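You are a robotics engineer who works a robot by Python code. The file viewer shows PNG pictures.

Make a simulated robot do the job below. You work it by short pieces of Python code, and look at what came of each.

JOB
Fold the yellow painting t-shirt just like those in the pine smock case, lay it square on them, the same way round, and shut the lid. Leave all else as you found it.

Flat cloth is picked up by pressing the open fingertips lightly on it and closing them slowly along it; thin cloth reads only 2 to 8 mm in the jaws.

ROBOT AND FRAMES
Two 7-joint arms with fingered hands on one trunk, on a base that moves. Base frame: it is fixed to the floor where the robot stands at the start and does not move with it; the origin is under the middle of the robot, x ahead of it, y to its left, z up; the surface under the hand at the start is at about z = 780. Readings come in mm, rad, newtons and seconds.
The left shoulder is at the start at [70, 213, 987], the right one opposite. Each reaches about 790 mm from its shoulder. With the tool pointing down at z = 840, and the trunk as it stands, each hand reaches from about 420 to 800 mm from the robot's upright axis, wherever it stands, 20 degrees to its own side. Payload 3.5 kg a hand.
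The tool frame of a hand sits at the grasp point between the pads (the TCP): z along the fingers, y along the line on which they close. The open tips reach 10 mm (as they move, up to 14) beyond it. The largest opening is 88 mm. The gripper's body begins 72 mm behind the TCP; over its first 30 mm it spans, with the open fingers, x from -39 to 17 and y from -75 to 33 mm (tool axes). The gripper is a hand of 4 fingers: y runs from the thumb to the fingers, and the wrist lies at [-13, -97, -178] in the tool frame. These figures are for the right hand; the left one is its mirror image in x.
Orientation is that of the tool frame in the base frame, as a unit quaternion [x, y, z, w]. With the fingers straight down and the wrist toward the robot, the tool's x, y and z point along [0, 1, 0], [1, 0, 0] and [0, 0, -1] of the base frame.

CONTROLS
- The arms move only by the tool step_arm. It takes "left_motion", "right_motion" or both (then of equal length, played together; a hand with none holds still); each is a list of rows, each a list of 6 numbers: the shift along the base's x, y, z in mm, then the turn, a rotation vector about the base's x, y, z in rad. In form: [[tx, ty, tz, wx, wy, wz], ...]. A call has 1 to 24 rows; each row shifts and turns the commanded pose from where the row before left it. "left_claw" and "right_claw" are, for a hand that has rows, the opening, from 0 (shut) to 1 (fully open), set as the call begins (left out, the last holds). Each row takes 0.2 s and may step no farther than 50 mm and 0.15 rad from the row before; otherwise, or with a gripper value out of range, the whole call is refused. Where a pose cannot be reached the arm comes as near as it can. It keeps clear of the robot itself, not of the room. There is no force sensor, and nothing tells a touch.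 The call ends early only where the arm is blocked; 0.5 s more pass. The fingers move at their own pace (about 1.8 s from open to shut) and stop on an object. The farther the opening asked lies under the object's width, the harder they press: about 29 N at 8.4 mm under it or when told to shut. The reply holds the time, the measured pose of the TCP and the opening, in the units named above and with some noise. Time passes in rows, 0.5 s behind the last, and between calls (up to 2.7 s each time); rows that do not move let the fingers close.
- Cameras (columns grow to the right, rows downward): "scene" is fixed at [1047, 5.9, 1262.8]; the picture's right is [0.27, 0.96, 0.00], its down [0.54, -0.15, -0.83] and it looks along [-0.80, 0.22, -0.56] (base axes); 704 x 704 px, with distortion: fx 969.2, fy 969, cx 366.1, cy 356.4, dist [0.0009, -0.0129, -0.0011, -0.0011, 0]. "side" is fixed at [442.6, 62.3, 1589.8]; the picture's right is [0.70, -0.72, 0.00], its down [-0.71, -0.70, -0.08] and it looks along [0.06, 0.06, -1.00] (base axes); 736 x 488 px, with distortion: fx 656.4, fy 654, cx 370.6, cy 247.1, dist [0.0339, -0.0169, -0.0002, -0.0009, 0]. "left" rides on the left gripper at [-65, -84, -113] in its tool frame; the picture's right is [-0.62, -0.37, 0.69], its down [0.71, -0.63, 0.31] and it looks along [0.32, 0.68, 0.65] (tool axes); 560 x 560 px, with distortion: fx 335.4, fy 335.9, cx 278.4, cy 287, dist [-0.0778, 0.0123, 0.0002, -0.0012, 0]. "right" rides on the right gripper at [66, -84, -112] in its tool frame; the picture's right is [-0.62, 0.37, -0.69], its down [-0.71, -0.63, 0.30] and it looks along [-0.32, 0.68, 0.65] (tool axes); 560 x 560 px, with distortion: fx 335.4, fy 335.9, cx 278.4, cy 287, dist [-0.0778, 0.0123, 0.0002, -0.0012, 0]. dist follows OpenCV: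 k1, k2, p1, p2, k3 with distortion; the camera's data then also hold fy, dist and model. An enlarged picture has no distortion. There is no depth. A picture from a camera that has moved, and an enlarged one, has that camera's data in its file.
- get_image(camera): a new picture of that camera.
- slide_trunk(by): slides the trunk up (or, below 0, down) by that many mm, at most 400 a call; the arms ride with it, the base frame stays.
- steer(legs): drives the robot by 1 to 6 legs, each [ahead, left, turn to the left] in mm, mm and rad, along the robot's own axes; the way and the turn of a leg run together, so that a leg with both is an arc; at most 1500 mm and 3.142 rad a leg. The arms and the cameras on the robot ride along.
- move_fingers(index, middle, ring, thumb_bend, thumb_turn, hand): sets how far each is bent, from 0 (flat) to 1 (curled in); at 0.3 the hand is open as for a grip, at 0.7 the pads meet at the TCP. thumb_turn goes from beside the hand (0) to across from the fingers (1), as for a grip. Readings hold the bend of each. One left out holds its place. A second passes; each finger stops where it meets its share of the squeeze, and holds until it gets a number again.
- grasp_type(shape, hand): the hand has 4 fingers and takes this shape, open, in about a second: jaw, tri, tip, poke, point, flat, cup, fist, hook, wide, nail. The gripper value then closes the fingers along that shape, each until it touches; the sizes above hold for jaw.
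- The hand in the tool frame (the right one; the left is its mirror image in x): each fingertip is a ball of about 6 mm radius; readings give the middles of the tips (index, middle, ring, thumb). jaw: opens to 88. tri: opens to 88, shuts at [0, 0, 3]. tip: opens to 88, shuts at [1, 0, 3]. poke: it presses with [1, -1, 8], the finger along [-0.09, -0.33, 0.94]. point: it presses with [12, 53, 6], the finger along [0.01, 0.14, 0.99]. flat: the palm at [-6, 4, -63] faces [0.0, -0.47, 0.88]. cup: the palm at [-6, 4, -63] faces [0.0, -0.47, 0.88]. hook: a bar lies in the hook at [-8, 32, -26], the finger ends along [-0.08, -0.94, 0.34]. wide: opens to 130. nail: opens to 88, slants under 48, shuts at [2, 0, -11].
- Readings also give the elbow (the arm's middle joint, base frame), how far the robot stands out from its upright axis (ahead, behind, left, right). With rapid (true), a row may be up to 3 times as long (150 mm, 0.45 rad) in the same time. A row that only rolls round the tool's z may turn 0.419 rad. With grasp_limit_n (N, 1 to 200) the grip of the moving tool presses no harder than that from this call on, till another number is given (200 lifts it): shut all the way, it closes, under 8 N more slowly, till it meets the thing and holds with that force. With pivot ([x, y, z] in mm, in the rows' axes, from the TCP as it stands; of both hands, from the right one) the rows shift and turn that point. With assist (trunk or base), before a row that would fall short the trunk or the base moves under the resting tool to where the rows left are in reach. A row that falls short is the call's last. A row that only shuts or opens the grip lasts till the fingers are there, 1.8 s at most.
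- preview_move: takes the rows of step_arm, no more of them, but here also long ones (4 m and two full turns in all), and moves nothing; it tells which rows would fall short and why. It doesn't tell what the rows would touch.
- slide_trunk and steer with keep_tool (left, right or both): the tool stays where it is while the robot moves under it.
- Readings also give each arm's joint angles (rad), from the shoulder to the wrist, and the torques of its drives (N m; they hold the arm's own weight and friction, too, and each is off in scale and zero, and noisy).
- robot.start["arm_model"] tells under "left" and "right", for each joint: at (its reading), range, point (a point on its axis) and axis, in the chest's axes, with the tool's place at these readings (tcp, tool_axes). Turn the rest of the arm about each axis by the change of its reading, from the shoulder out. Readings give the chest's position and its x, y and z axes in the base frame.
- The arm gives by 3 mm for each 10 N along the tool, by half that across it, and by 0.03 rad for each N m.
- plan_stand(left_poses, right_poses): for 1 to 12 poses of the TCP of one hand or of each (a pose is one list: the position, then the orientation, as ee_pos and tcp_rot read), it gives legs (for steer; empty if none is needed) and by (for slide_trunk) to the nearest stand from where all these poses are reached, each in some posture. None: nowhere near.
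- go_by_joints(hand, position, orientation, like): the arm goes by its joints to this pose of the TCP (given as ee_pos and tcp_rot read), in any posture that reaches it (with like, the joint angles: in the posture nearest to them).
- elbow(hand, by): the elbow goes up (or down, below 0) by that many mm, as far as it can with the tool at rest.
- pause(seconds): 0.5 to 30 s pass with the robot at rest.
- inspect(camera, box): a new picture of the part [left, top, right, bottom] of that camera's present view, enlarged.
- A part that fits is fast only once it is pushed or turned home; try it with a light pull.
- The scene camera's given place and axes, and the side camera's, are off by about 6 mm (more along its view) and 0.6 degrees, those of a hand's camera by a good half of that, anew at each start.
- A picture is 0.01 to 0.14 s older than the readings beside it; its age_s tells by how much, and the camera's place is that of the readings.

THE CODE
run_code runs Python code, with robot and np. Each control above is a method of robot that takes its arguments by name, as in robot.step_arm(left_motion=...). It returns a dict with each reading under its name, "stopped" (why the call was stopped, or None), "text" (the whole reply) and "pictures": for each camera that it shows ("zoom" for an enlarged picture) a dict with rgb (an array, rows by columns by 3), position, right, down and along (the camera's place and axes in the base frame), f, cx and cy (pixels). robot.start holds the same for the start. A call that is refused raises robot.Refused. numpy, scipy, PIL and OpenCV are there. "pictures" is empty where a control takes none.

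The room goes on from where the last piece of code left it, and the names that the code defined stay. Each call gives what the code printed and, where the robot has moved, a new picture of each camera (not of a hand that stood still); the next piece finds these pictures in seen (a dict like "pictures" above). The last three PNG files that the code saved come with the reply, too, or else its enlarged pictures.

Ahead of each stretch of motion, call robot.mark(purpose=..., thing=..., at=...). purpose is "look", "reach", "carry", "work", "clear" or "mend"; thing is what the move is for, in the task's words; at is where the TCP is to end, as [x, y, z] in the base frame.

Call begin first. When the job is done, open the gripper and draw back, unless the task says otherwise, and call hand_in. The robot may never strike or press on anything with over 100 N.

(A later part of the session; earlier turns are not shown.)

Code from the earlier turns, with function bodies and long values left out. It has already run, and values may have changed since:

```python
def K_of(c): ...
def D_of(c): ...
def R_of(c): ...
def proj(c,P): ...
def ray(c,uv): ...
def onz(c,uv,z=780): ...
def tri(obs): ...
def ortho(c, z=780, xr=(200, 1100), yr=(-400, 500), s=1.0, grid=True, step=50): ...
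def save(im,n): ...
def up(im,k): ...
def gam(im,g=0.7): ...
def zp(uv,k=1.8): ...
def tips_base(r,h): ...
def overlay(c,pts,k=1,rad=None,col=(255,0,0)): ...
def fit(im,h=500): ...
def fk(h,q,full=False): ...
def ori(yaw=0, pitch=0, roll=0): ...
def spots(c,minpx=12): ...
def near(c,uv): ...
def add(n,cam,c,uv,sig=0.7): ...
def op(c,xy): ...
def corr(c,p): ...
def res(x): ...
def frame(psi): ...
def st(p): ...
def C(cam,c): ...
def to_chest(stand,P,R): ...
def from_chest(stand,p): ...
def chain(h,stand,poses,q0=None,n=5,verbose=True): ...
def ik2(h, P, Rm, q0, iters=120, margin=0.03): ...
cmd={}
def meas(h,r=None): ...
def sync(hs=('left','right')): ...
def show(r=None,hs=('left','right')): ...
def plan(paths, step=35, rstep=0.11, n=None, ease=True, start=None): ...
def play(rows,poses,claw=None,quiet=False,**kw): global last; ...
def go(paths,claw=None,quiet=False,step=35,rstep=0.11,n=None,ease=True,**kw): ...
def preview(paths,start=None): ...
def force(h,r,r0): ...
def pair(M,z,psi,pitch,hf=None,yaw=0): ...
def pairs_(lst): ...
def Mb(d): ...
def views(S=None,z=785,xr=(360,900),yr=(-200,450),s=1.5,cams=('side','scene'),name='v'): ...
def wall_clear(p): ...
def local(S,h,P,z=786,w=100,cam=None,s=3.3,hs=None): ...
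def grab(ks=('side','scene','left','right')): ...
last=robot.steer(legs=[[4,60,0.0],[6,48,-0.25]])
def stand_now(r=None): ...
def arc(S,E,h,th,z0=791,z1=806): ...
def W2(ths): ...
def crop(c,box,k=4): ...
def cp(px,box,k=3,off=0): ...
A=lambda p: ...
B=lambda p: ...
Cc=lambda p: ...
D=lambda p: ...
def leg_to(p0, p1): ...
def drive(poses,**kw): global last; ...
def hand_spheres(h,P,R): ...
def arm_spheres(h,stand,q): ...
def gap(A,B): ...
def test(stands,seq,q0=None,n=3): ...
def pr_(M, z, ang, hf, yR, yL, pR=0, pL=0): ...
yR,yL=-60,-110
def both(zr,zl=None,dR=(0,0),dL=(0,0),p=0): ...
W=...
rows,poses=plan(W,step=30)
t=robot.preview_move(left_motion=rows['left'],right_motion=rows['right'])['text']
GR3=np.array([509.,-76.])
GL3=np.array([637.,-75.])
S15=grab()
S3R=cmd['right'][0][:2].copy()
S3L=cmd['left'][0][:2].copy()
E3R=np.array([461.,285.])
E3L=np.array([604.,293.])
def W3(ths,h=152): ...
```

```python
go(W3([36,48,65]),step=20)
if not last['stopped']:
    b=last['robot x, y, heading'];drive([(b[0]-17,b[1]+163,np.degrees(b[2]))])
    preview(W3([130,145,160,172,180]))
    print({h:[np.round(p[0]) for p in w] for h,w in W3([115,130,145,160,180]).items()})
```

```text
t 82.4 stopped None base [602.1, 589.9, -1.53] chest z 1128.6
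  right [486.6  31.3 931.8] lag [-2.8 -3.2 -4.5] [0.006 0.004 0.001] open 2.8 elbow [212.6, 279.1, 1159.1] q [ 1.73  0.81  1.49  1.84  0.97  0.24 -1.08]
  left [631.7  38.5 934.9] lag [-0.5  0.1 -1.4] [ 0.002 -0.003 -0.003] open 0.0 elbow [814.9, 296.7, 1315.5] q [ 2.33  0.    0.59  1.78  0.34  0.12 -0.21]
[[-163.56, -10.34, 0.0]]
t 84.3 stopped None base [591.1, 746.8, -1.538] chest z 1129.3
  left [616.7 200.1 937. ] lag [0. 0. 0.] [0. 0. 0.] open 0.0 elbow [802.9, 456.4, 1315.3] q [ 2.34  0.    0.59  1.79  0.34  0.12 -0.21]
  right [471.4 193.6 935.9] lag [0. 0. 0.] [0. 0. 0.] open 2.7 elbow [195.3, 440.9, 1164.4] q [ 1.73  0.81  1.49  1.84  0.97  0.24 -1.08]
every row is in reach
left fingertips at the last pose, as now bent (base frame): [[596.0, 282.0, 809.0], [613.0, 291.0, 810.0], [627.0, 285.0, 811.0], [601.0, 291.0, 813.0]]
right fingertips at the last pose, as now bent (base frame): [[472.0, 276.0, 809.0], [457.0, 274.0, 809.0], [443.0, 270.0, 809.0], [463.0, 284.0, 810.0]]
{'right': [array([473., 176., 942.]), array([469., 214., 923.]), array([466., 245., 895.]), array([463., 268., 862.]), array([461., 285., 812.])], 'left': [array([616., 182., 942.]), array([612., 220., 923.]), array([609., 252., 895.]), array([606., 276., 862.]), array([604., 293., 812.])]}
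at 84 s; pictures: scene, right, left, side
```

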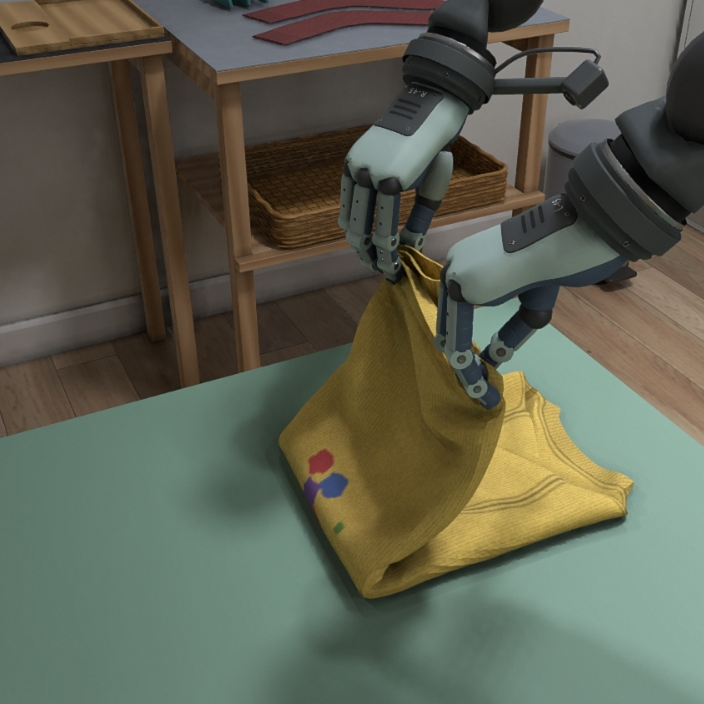

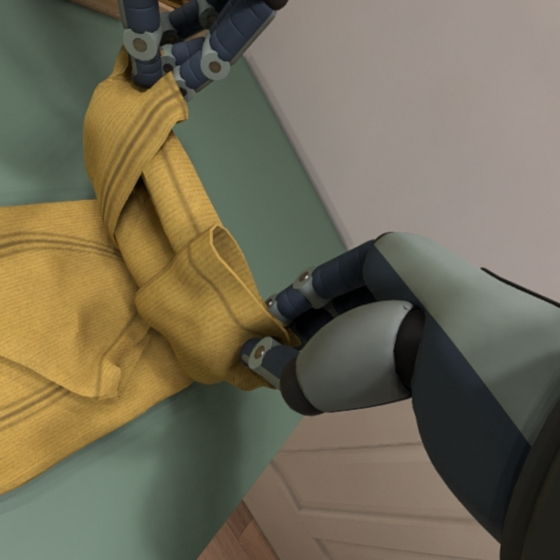

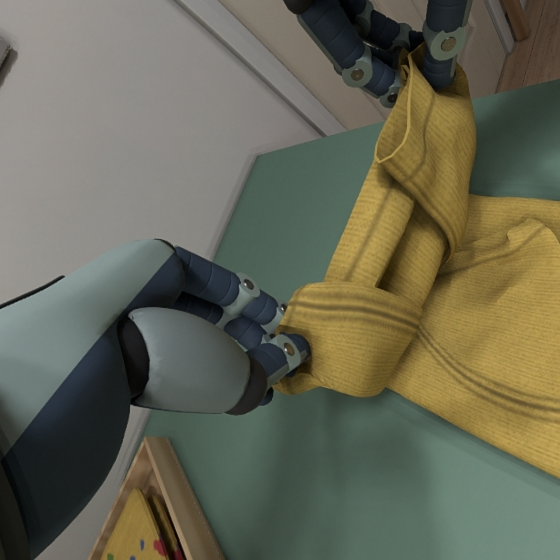

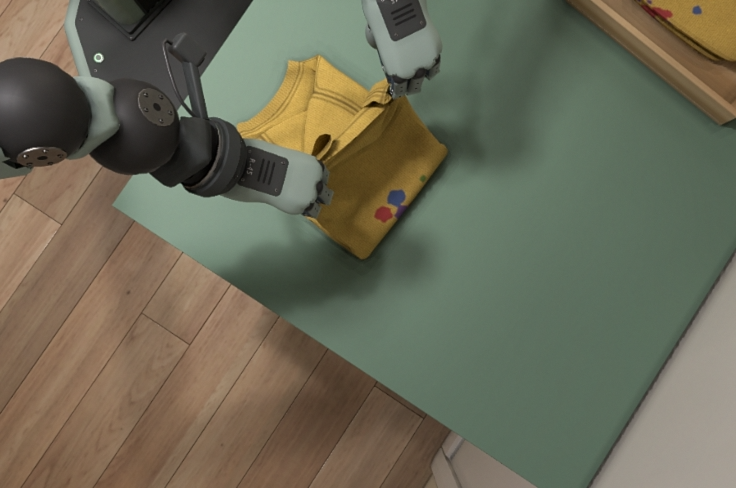

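```python
go(W3([135,148,160,172]),step=16)
S16=grab();views(S16,cams=('side','scene'),z=792,xr=(400,700),yr=(50,400),s=2.6)
```

```text
t 87.6 stopped None base [591.1, 746.9, -1.538] chest z 1127.2
  right [463.2 279.6 831.7] lag [ 1.7 -0.8 -0.5] [ 0.006  0.006 -0.   ] open 2.4 elbow [134.6, 505.6, 1090.2] q [ 1.36  1.1   1.34  2.22  0.34  0.67 -1.46]
  left [606.6 288.6 831.1] lag [ 2.1  0.3 -1.1] [ 0.007 -0.004 -0.001] open 0.0 elbow [759.5, 422.6, 1257.3] q [ 2.11 -0.14  0.56  2.11  0.42  0.85  0.02]
at 88 s; pictures: scene, right, left, side, v_side.png, v_scene.png
```

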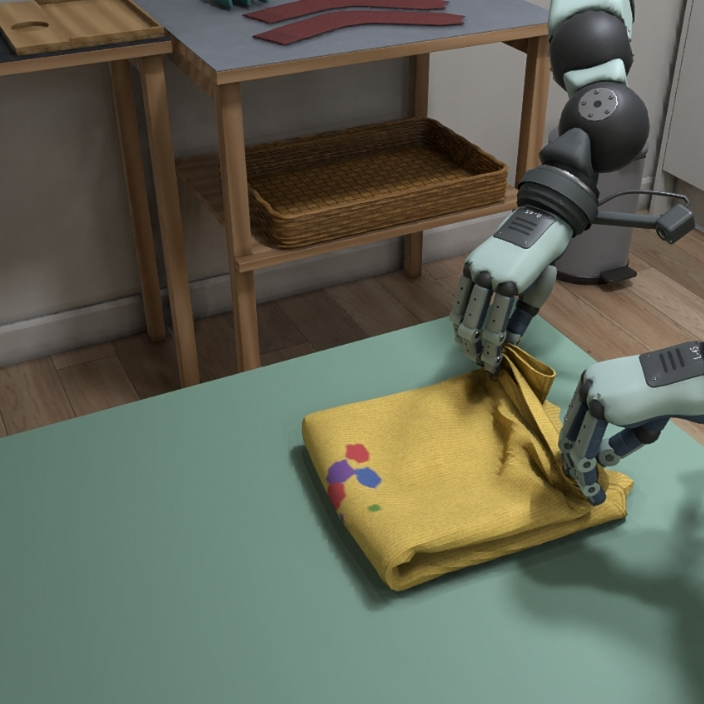

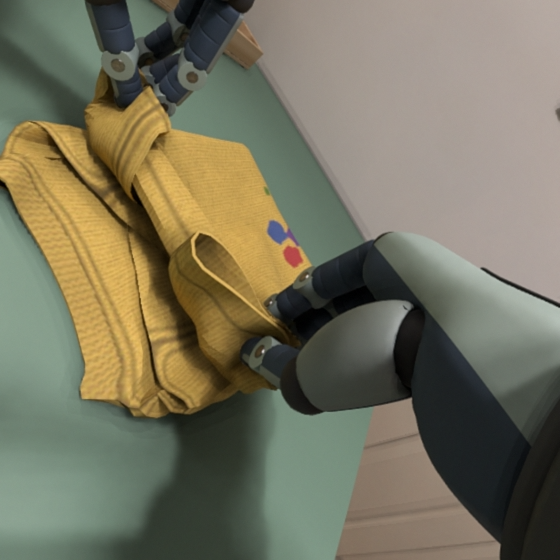

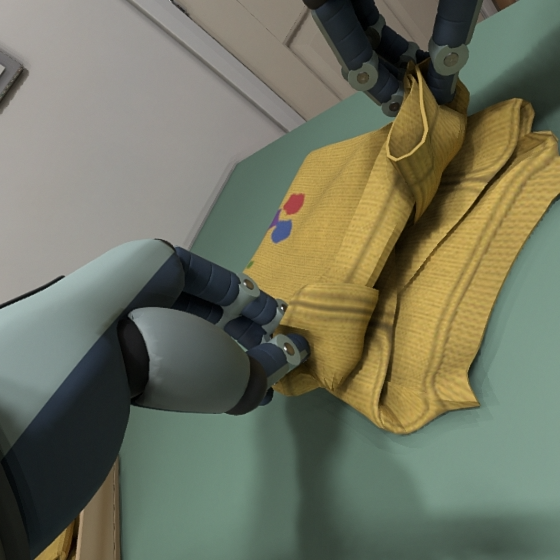

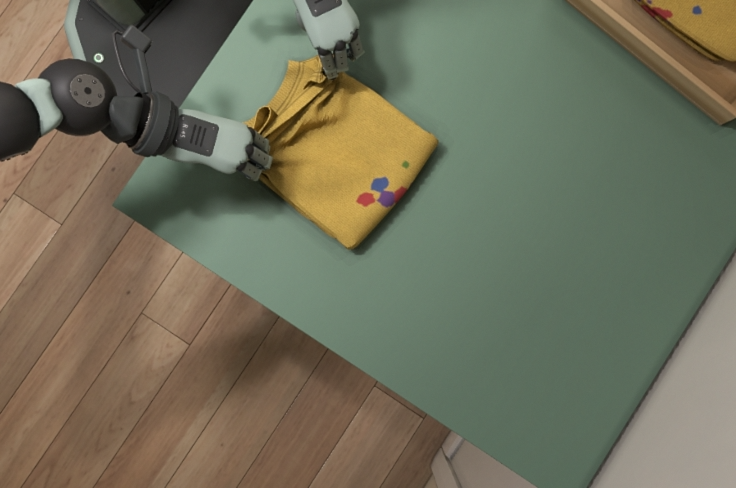

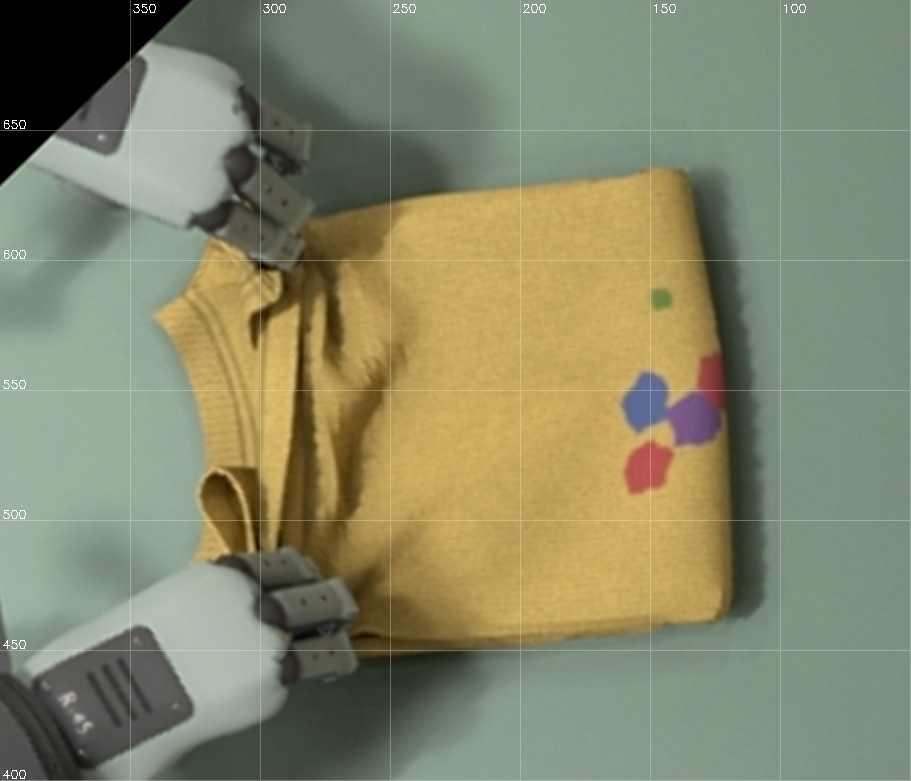

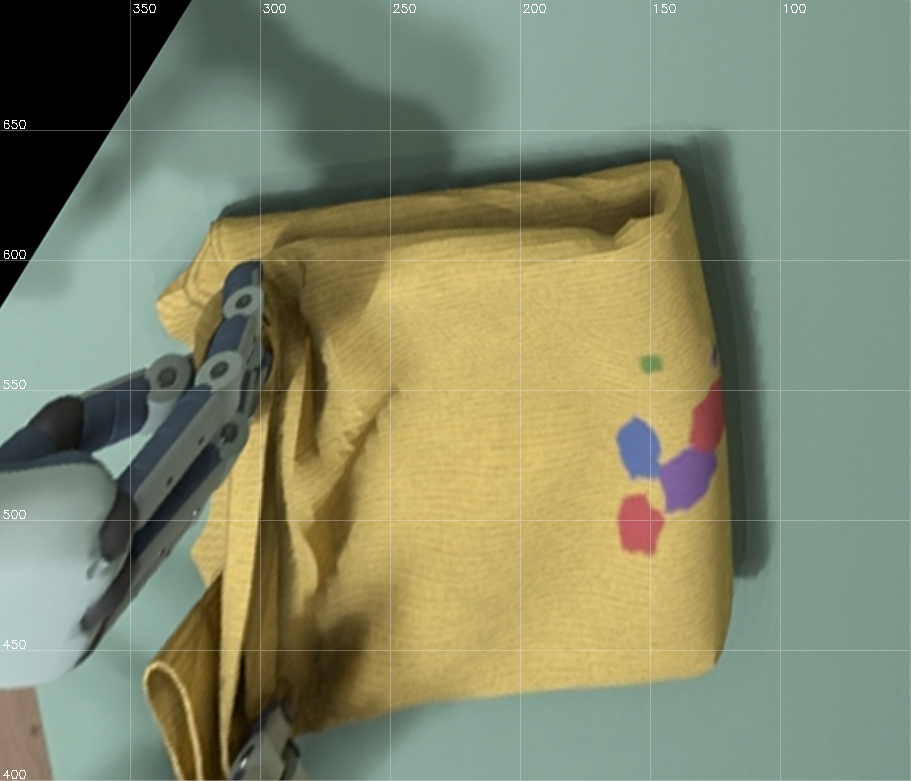

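```python
def hem(y,z,p,sp=0): 
    xr=461+(285-y)*0.1
    return {'right':(np.array([xr-1-sp,y,z]),ori(yR,p)),'left':(np.array([xr+144+sp,y+9,z]),ori(yL,p))}
W=pairs_([hem(248,872,10),hem(205,922,7),hem(178,932,5)])
preview(W);go(W,step=18)
S17=grab(('side','scene'))
W=pairs_([hem(205,905,7),hem(228,872,9),hem(244,842,11),hem(254,824,12)])
preview(W);go(W,step=14)
S18=grab();
save(np.hstack([gam(ortho(C('side',S['side']),z=792,xr=(400,700),yr=(50,400),s=2.2),0.85) for S in(S17,S18)]),'o.png')
```

```text
every row is in reach
left fingertips at the last pose, as now bent (base frame): [[607.0, 177.0, 927.0], [624.0, 185.0, 930.0], [639.0, 178.0, 931.0], [613.0, 185.0, 932.0]]
right fingertips at the last pose, as now bent (base frame): [[481.0, 169.0, 927.0], [467.0, 167.0, 928.0], [453.0, 163.0, 929.0], [472.0, 177.0, 930.0]]
t 90.2 stopped None base [591.1, 746.9, -1.538] chest z 1129.9
  right [472.6 177.5 930.1] lag [ 1.9 -0.5 -1.9] [-0.001  0.005  0.005] open 2.4 elbow [198.4, 441.3, 1157.4] q [ 1.71  0.8   1.48  1.8   0.91  0.25 -1.13]
  left [617.6 183.9 931.4] lag [ 1.9 -3.1 -0.6] [ 0.002  0.002 -0.005] open 0.0 elbow [800.7, 452.4, 1308.0] q [ 2.31 -0.01  0.55  1.75  0.3   0.13 -0.22]
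every row is in reach
left fingertips at the last pose, as now bent (base frame): [[600.0, 252.0, 820.0], [617.0, 261.0, 822.0], [631.0, 254.0, 823.0], [605.0, 261.0, 824.0]]
right fingertips at the last pose, as now bent (base frame): [[474.0, 245.0, 820.0], [459.0, 243.0, 821.0], [446.0, 239.0, 821.0], [465.0, 253.0, 822.0]]
t 93.1 stopped None base [591.1, 746.9, -1.538] chest z 1128.1
  right [465.5 252.  823.3] lag [ 2.4 -2.  -0.7] [0.003 0.003 0.003] open 2.4 elbow [154.6, 485.4, 1087.3] q [ 1.39  1.02  1.35  2.1   0.42  0.6  -1.4 ]
  left [609.5 260.8 822.1] lag [ 1.4 -2.2 -1.9] [ 0.002  0.001 -0.005] open 0.0 elbow [772.6, 417.8, 1248.8] q [ 2.08 -0.1   0.52  2.    0.31  0.74 -0.13]
at 93 s; pictures: scene, right, left, side, o.png
```

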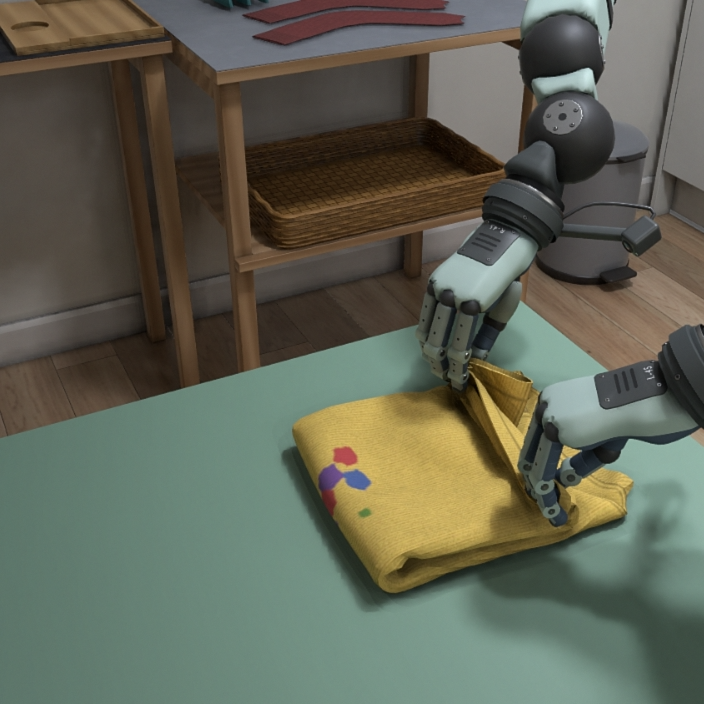

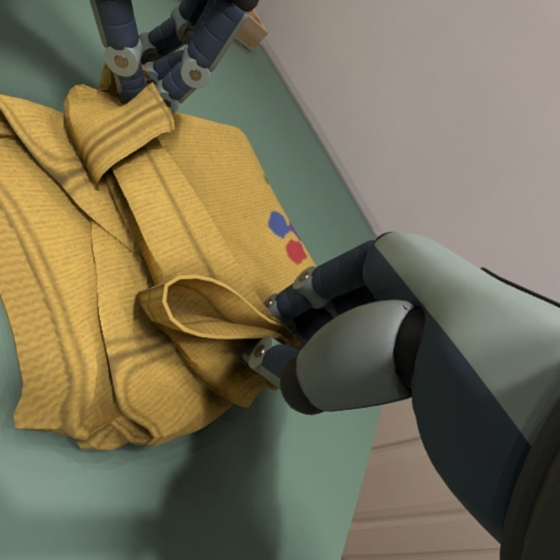

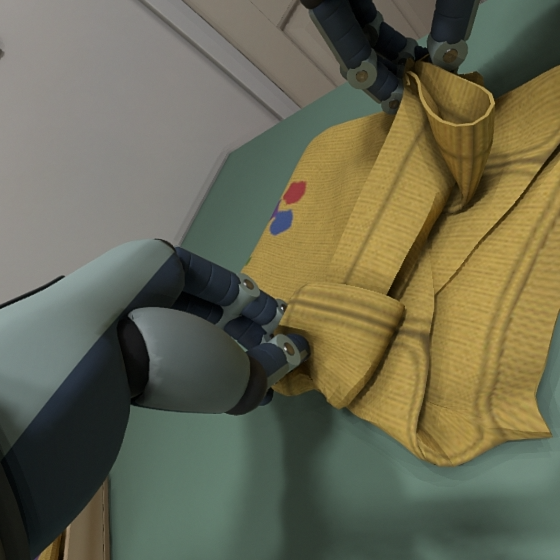

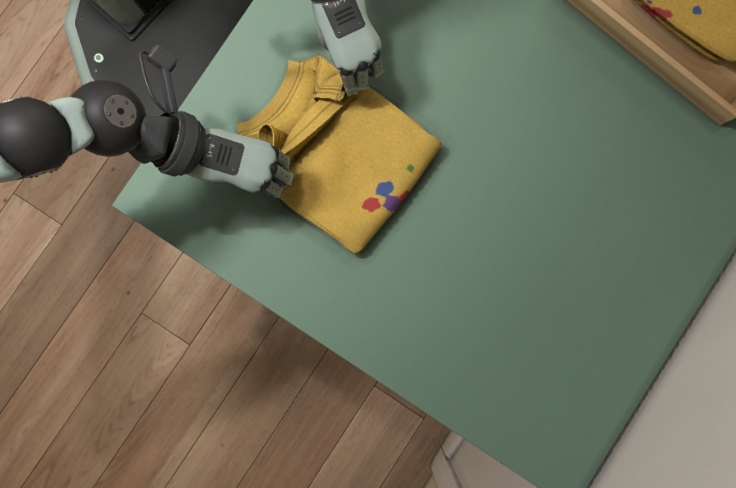

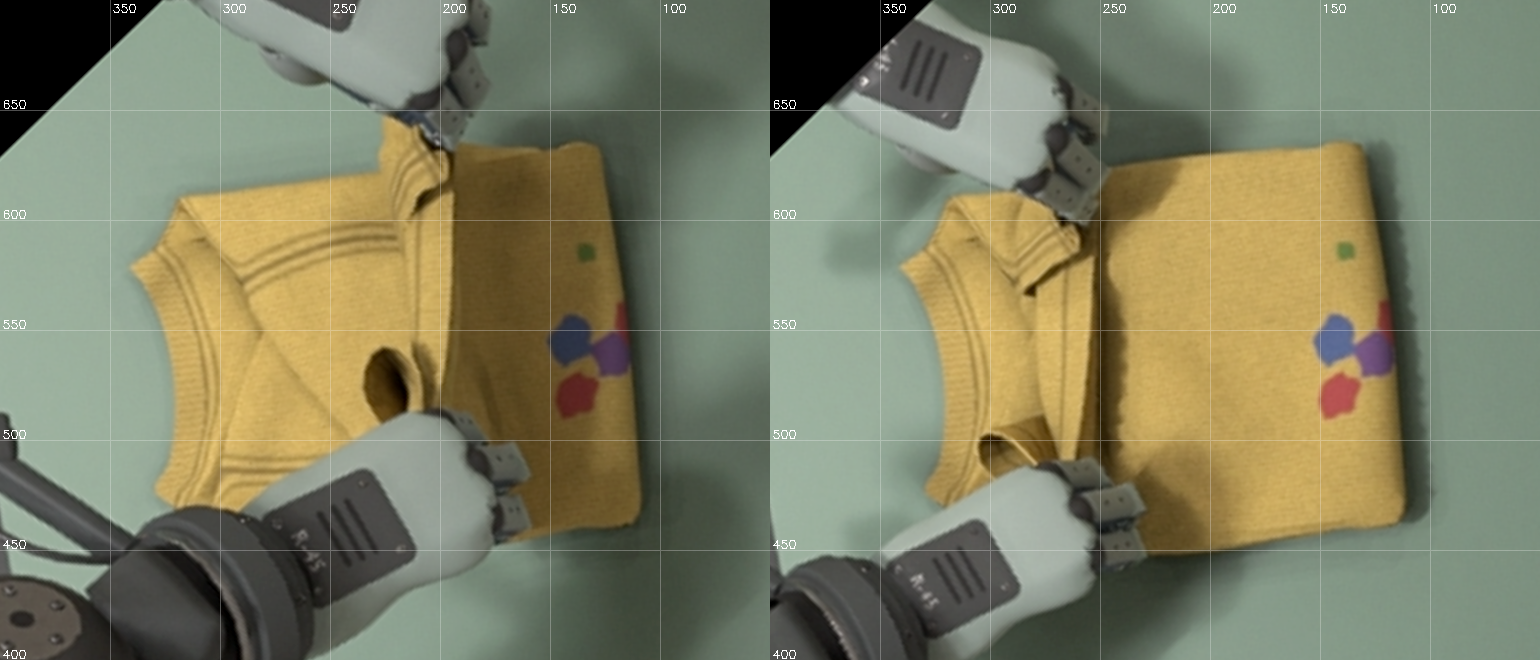

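```python
W=pairs_([hem(264,817,15,1),hem(273,811,18,2)])
preview(W);go(W,step=8)
S19=grab();
save(np.hstack([gam(ortho(C(k,S19[k]),z=795,xr=(400,700),yr=(50,400),s=2.2),0.85) for k in('side','scene')]),'o.png')
```

```text
every row is in reach
left fingertips at the last pose, as now bent (base frame): [[600.0, 271.0, 809.0], [617.0, 279.0, 808.0], [631.0, 273.0, 810.0], [605.0, 280.0, 812.0]]
right fingertips at the last pose, as now bent (base frame): [[470.0, 264.0, 808.0], [456.0, 262.0, 808.0], [442.0, 257.0, 808.0], [461.0, 272.0, 808.0]]
t 94.6 stopped None base [591.1, 746.9, -1.538] chest z 1128.1
  right [458.7 270.2 808.9] lag [-0.5 -2.8 -2.1] [ 0.002 -0.001 -0.001] open 2.1 elbow [135.5, 515.5, 1072.1] q [ 1.26  1.11  1.29  2.16  0.06  0.63 -1.68]
  left [609.7 280.5 810.6] lag [ 1.5 -1.5 -0.4] [ 0.006 -0.004 -0.005] open 0.0 elbow [764.2, 408.8, 1229.1] q [ 2.   -0.13  0.5   2.07  0.33  0.98 -0.09]
at 95 s; pictures: scene, right, left, side, o.png
```

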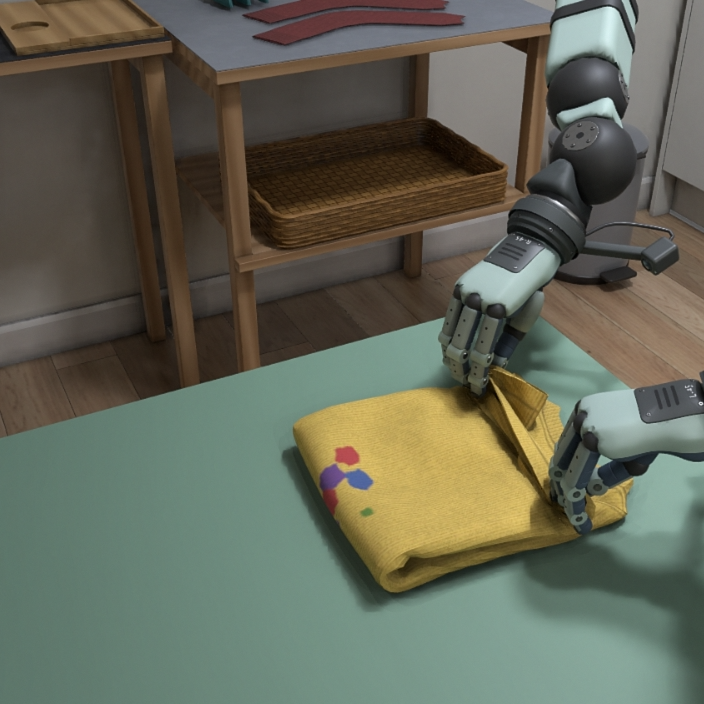

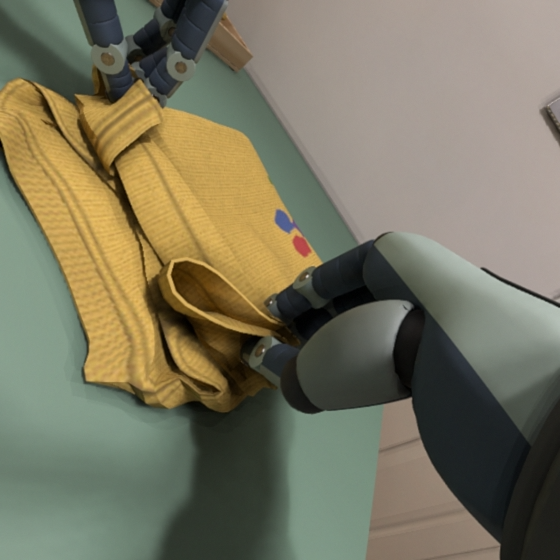

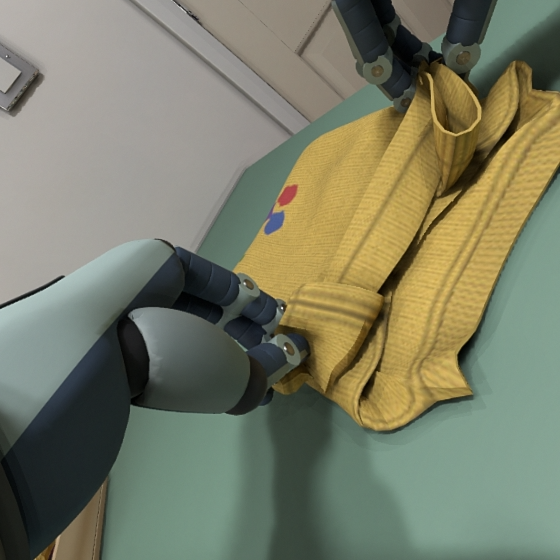

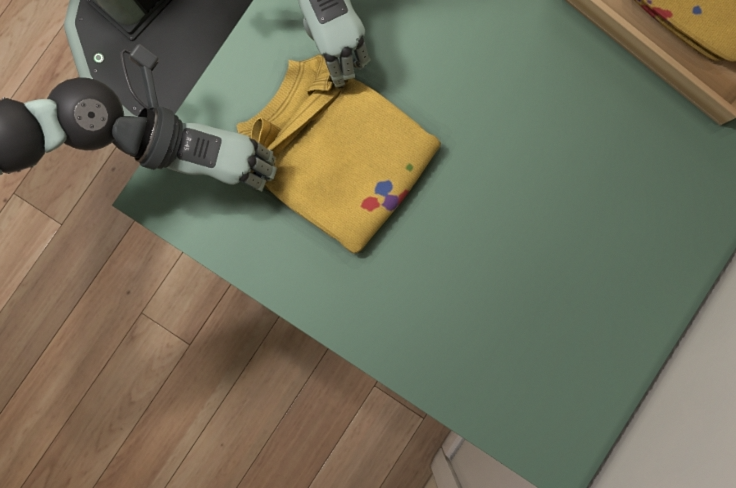

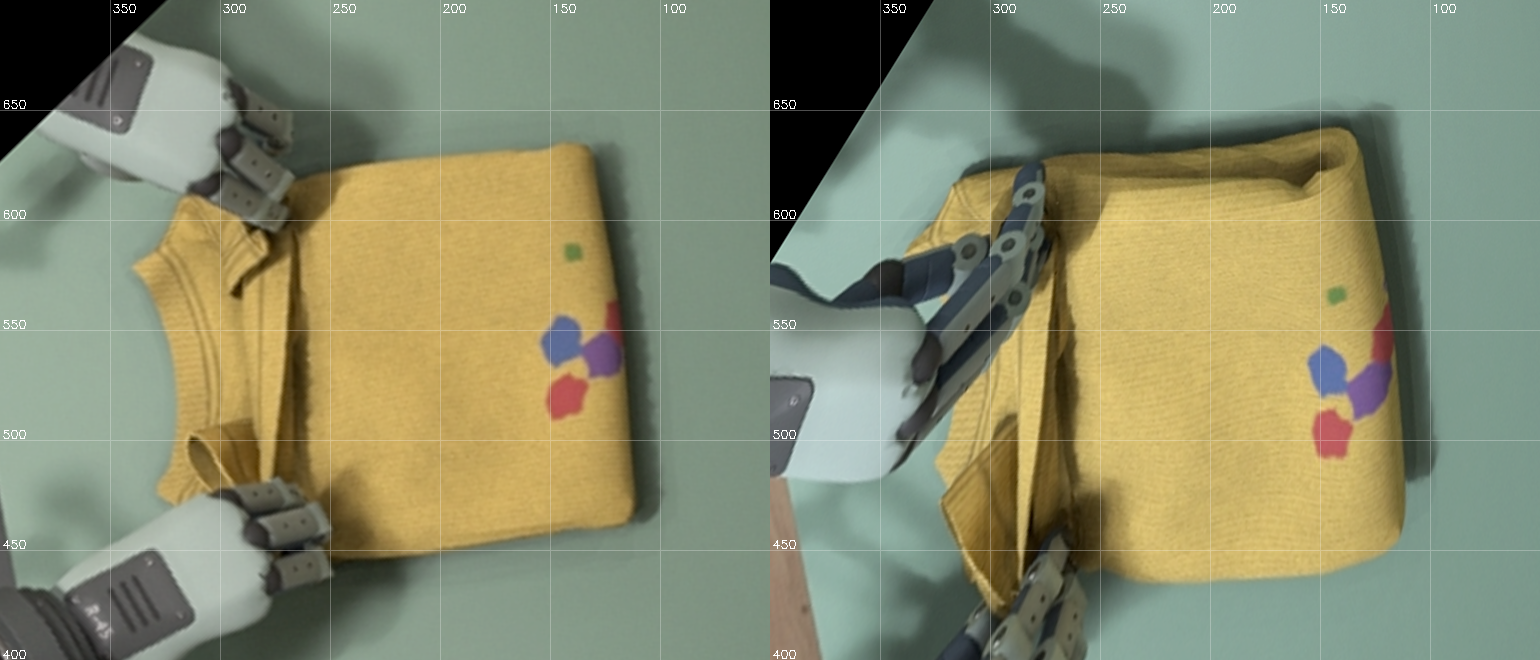

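```python
robot.mark(purpose='reach',thing='folded t-shirt: both shoulder corners with the hem',at=[464.,296.,792.])
def cor(pR,pL,z,p,yr=yR,yl=yL): return {'right':(np.r_[pR,z],ori(yr,p)),'left':(np.r_[pL,z],ori(yl,p))}
W=pairs_([cor((461,274),(606,283),815,8),cor((461,276),(606,285),816,2)])
go(W,n=4,claw=0.46)
W=pairs_([cor((462,296),(603,305),814,0)])
go(W,step=7)
for h in('left','right'):print(h,tips_base(last,h).round(1).tolist())
S20=grab()
save(np.hstack([local(S20,'left',(560,290),z=795,w=110,s=3,hs=['left','right']),local(S20,'right',(500,290),z=795,w=110,s=3,hs=['left','right'])]),'o.png')
```

```text
t 96.5 stopped None base [591.1, 746.9, -1.538] chest z 1128.1
  right [462.1 274.3 815. ] lag [ 1.1 -1.7 -1. ] [ 0.002  0.006 -0.002] open 40.6 elbow [164.2, 466.7, 1105.4] q [ 1.49  0.94  1.34  2.09  0.71  0.55 -1.16]
  left [608.5 283.4 814.5] lag [ 2.5 -1.6 -1.5] [ 0.002 -0.    -0.001] open 39.8 elbow [771.4, 418.8, 1253.9] q [ 2.1  -0.1   0.57  1.98  0.39  0.52 -0.08]
t 98.0 stopped None base [591.1, 746.9, -1.538] chest z 1129.2
  right [463.3 294.4 810.8] lag [ 1.3 -1.6 -3.2] [-0.002  0.001  0.   ] open 40.6 elbow [162.8, 464.7, 1102.2] q [ 1.47  0.94  1.35  2.15  0.77  0.58 -1.1 ]
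  left [604.8 304.3 813.1] lag [ 1.8 -0.7 -0.9] [ 0.006  0.001 -0.001] open 39.8 elbow [765.8, 421.7, 1258.8] q [ 2.11 -0.12  0.6   2.02  0.43  0.51 -0.02]
left [[591.9, 281.2, 809.0], [604.7, 277.0, 810.1], [616.9, 271.7, 812.5], [614.2, 329.6, 810.1]]
right [[480.8, 274.3, 807.7], [468.2, 267.2, 807.9], [456.7, 260.7, 810.7], [449.6, 317.2, 808.6]]
at 98 s; pictures: scene, right, left, side, o.png
```

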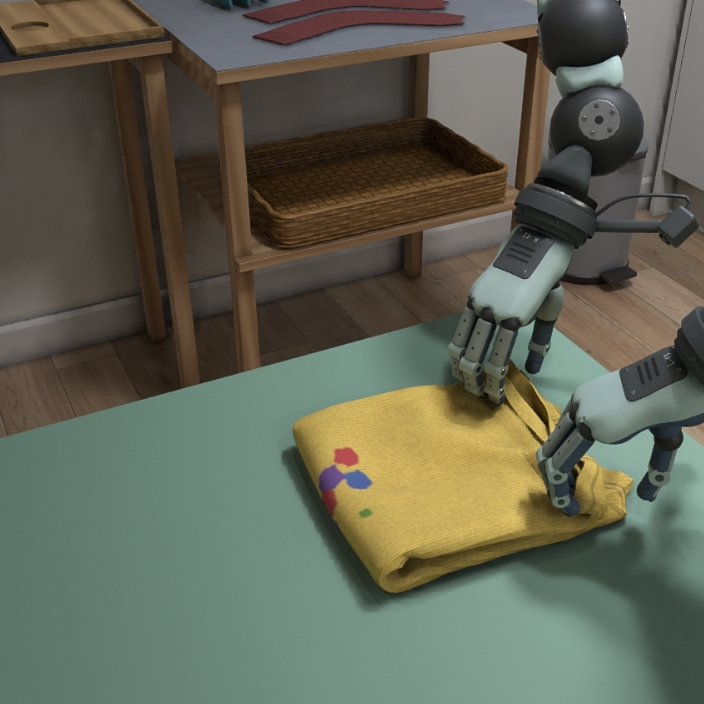

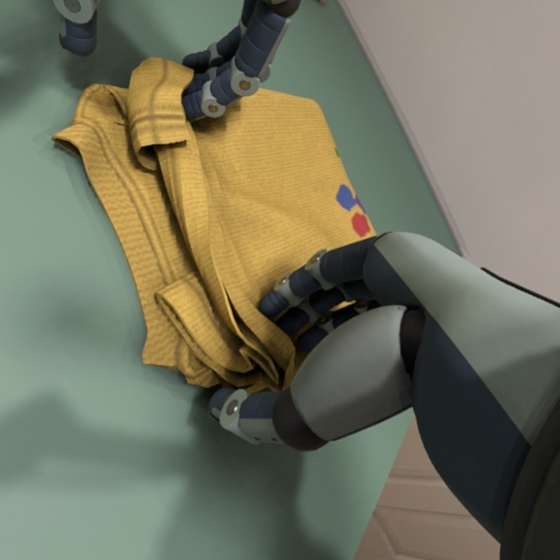

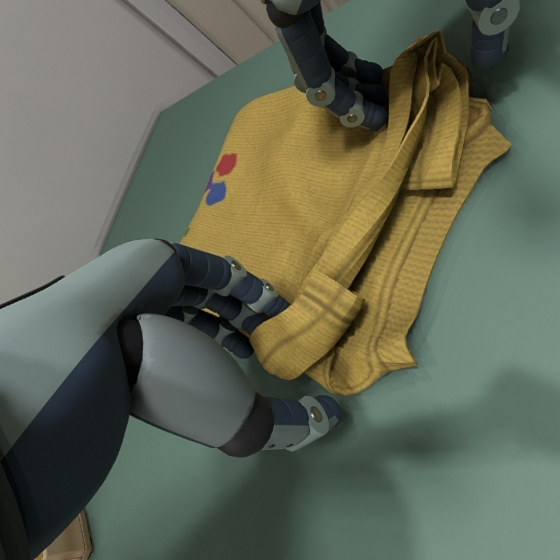

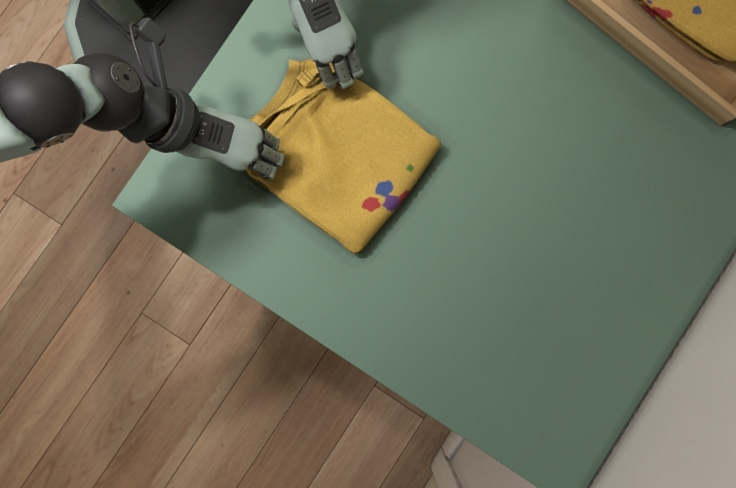

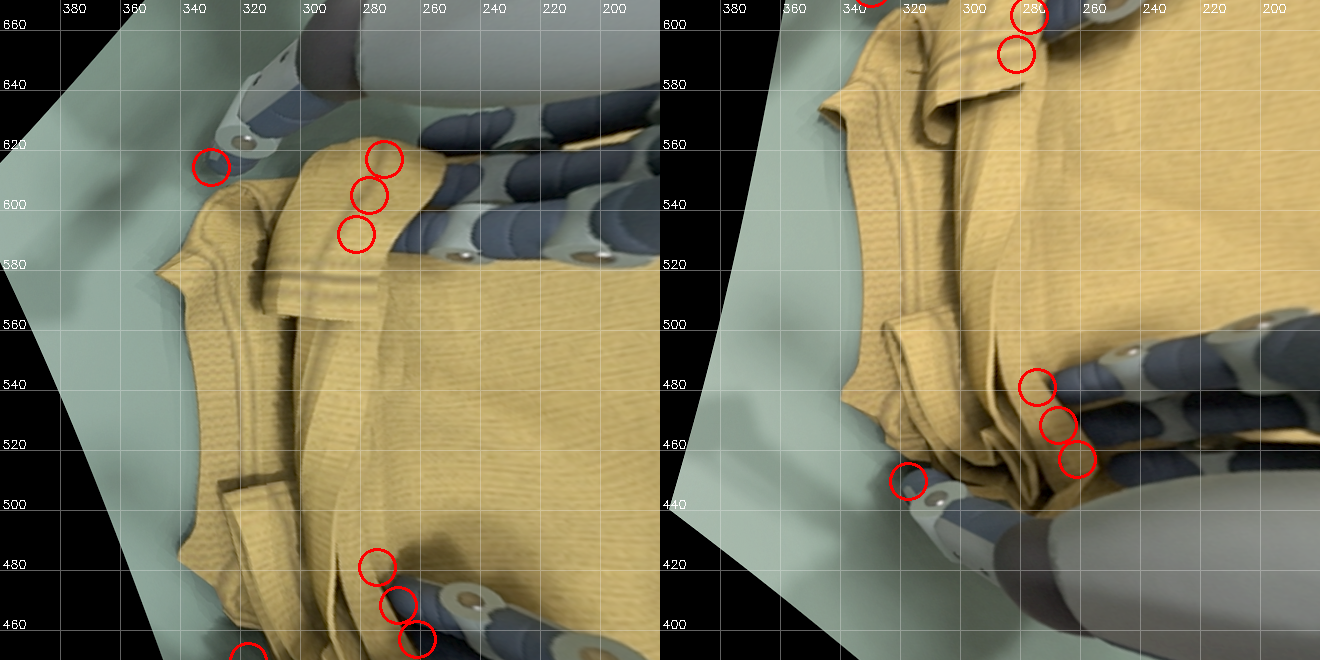

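```python
QR=(465,297);QL=(601,304.5)
go(pairs_([cor(QR,QL,802,5),cor(QR,QL,793,7)]),step=6)
for h in('left','right'):print(h,tips_base(last,h).round(1).tolist())
S21=grab(('left','right'))
save(np.hstack([gam(S21['left']['rgb']),gam(S21['right']['rgb'])]),'o.png')
```

```text
t 99.7 stopped None base [591.1, 746.9, -1.538] chest z 1129.0
  right [466.6 293.  793.2] lag [ 1.6 -4.   0.2] [-0.004  0.    -0.003] open 40.6 elbow [152.1, 486.0, 1080.1] q [ 1.34  1.01  1.31  2.16  0.43  0.68 -1.37]
  left [603.1 302.6 797.2] lag [ 2.1 -1.9  4.2] [-0.004 -0.003 -0.003] open 40.0 elbow [753.0, 414.8, 1233.3] q [ 2.03 -0.17  0.56  2.04  0.43  0.75  0.  ]
left [[589.3, 280.4, 797.3], [602.4, 274.9, 798.5], [615.1, 270.1, 800.2], [612.4, 327.3, 790.8]]
right [[484.2, 272.7, 793.4], [471.5, 265.6, 793.5], [459.8, 259.4, 796.3], [453.2, 315.4, 787.7]]
at 100 s; pictures: scene, right, left, side, o.png
```

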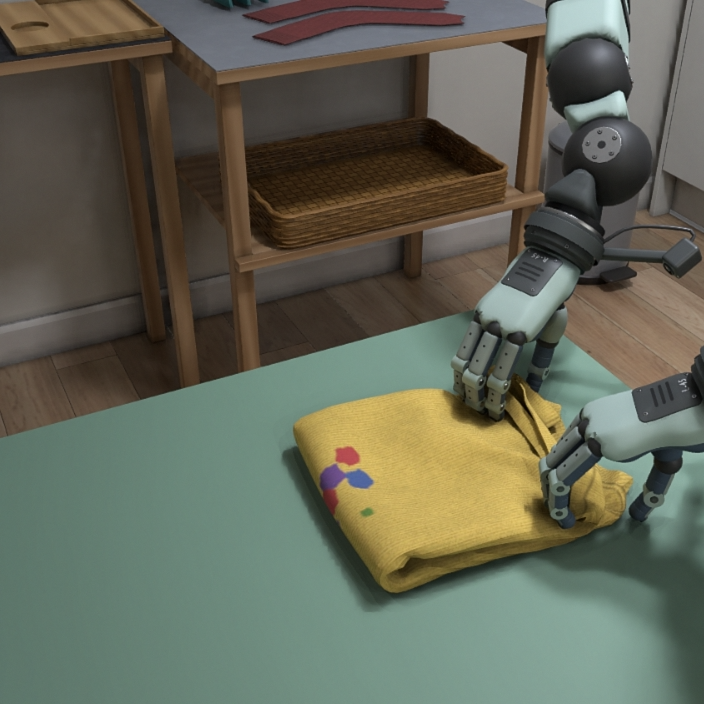

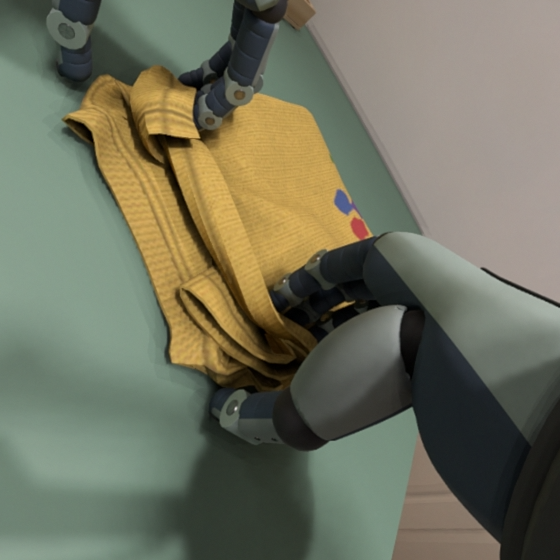

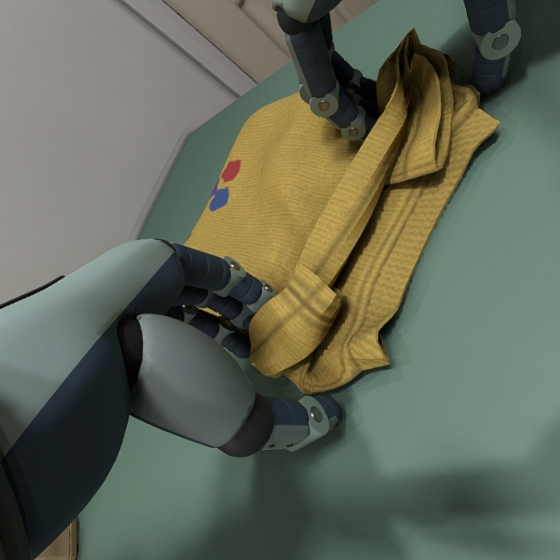

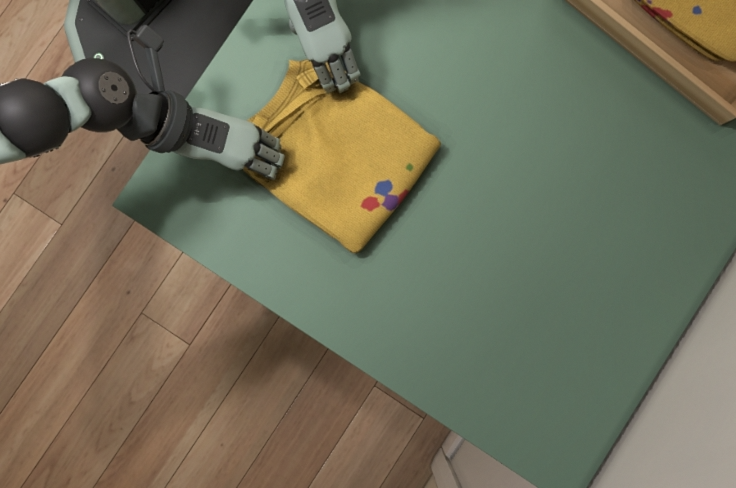

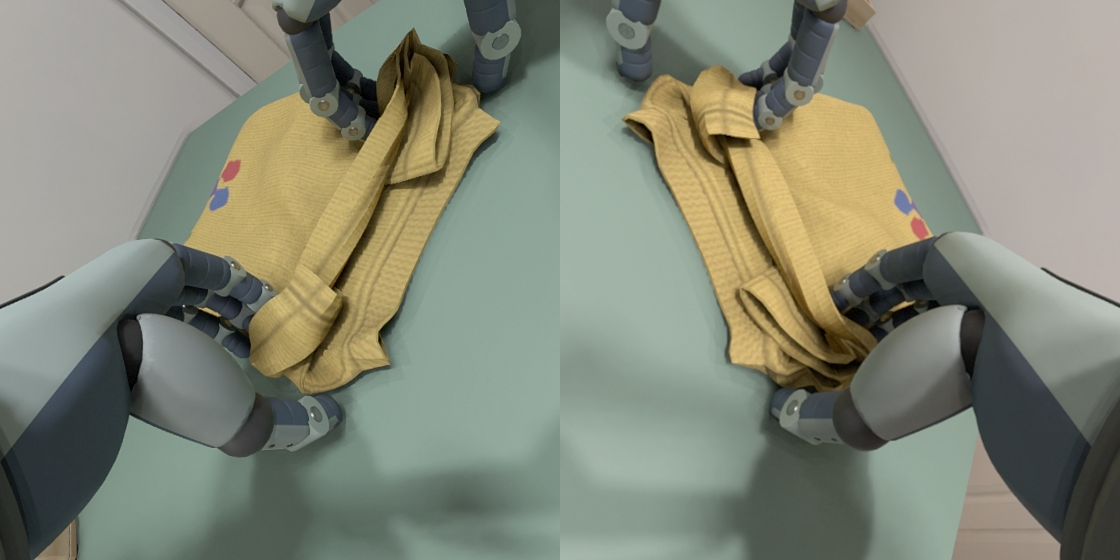

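```python
def cor2(zr,zl,p,pl=None): return {'right':[(np.r_[QR,zr],ori(yR,p))],'left':[(np.r_[QL,zl],ori(yL,p if pl is None else pl))]}
go(cor2(792.3,790.5,7,9),n=1)
for h in('left','right'):print(h,tips_base(last,h).round(1).tolist())
go(cor2(791.6,790,6,8),n=1,claw=0.26)
for h in('left','right'):print(h,tips_base(last,h).round(1).tolist())
go(cor2(791.3,790,4,5),n=4,claw=0.0)
for h in('left','right'):print(h,tips_base(last,h).round(1).tolist())
S22=grab()
za=robot.inspect(camera='left',box=[200,240,420,460])['pictures']['zoom'];zb=robot.inspect(camera='right',box=[140,240,360,460])['pictures']['zoom']
zc_=robot.inspect(camera='left',box=[300,0,520,220])['pictures']['zoom'];zd=robot.inspect(camera='right',box=[40,0,260,220])['pictures']['zoom']
save(np.vstack([np.hstack([gam(za['rgb']),gam(zb['rgb'])]),np.hstack([gam(zd['rgb']),gam(zc_['rgb'])])]),'g1.png')
```

```text
t 100.8 stopped None base [591.1, 746.9, -1.538] chest z 1128.8
  right [466.6 293.2 793.3] lag [ 1.6 -3.8  1. ] [-0.004  0.    -0.003] open 40.6 elbow [152.1, 486.0, 1080.1] q [ 1.34  1.01  1.31  2.16  0.43  0.68 -1.38]
  left [600.7 302.3 795.4] lag [-0.3 -2.2  4.9] [-0.003  0.001  0.   ] open 39.9 elbow [752.3, 413.7, 1229.3] q [ 2.01 -0.17  0.55  2.04  0.43  0.81  0.01]
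left [[587.0, 280.1, 796.4], [600.1, 274.7, 797.6], [612.9, 270.0, 799.2], [609.8, 326.8, 788.0]]
right [[484.2, 272.9, 793.5], [471.5, 265.8, 793.6], [459.8, 259.6, 796.4], [453.2, 315.6, 787.8]]
t 101.5 stopped None base [591.2, 746.8, -1.538] chest z 1129.0
  right [467.2 292.1 793.8] lag [ 2.2 -4.9  2.2] [-0.012 -0.006 -0.003] open 34.1 elbow [154.2, 481.6, 1080.5] q [ 1.35  1.    1.31  2.15  0.46  0.68 -1.35]
  left [601.1 301.6 795.3] lag [ 0.1 -2.9  5.3] [-0.016  0.007  0.004] open 35.0 elbow [749.9, 411.5, 1228.7] q [ 2.01 -0.17  0.55  2.04  0.43  0.79  0.01]
left [[588.1, 281.4, 795.6], [601.3, 277.0, 796.8], [615.9, 273.9, 799.1], [608.7, 321.9, 789.2]]
right [[482.9, 274.9, 793.8], [471.4, 267.6, 793.3], [458.2, 262.8, 796.1], [455.8, 311.2, 788.8]]
t 102.8 stopped None base [591.1, 746.9, -1.538] chest z 1128.7
  right [468.1 293.2 796.2] lag [ 3.1 -3.8  4.9] [-0.013 -0.008 -0.005] open 8.3 elbow [161.3, 477.7, 1086.1] q [ 1.38  0.98  1.32  2.14  0.54  0.66 -1.28]
  left [601.1 300.  794.7] lag [ 0.1 -4.5  4.7] [-0.021  0.009  0.001] open 17.1 elbow [751.0, 413.8, 1236.5] q [ 2.03 -0.16  0.56  2.02  0.43  0.71  0.  ]
left [[588.6, 280.6, 793.5], [601.5, 276.0, 793.5], [621.9, 292.6, 795.1], [603.3, 307.4, 790.6]]
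right [[480.1, 281.2, 793.6], [467.6, 275.5, 794.7], [448.1, 279.8, 795.1], [463.6, 301.5, 791.0]]
at 104 s; pictures: scene, right, left, side, g1.png
```

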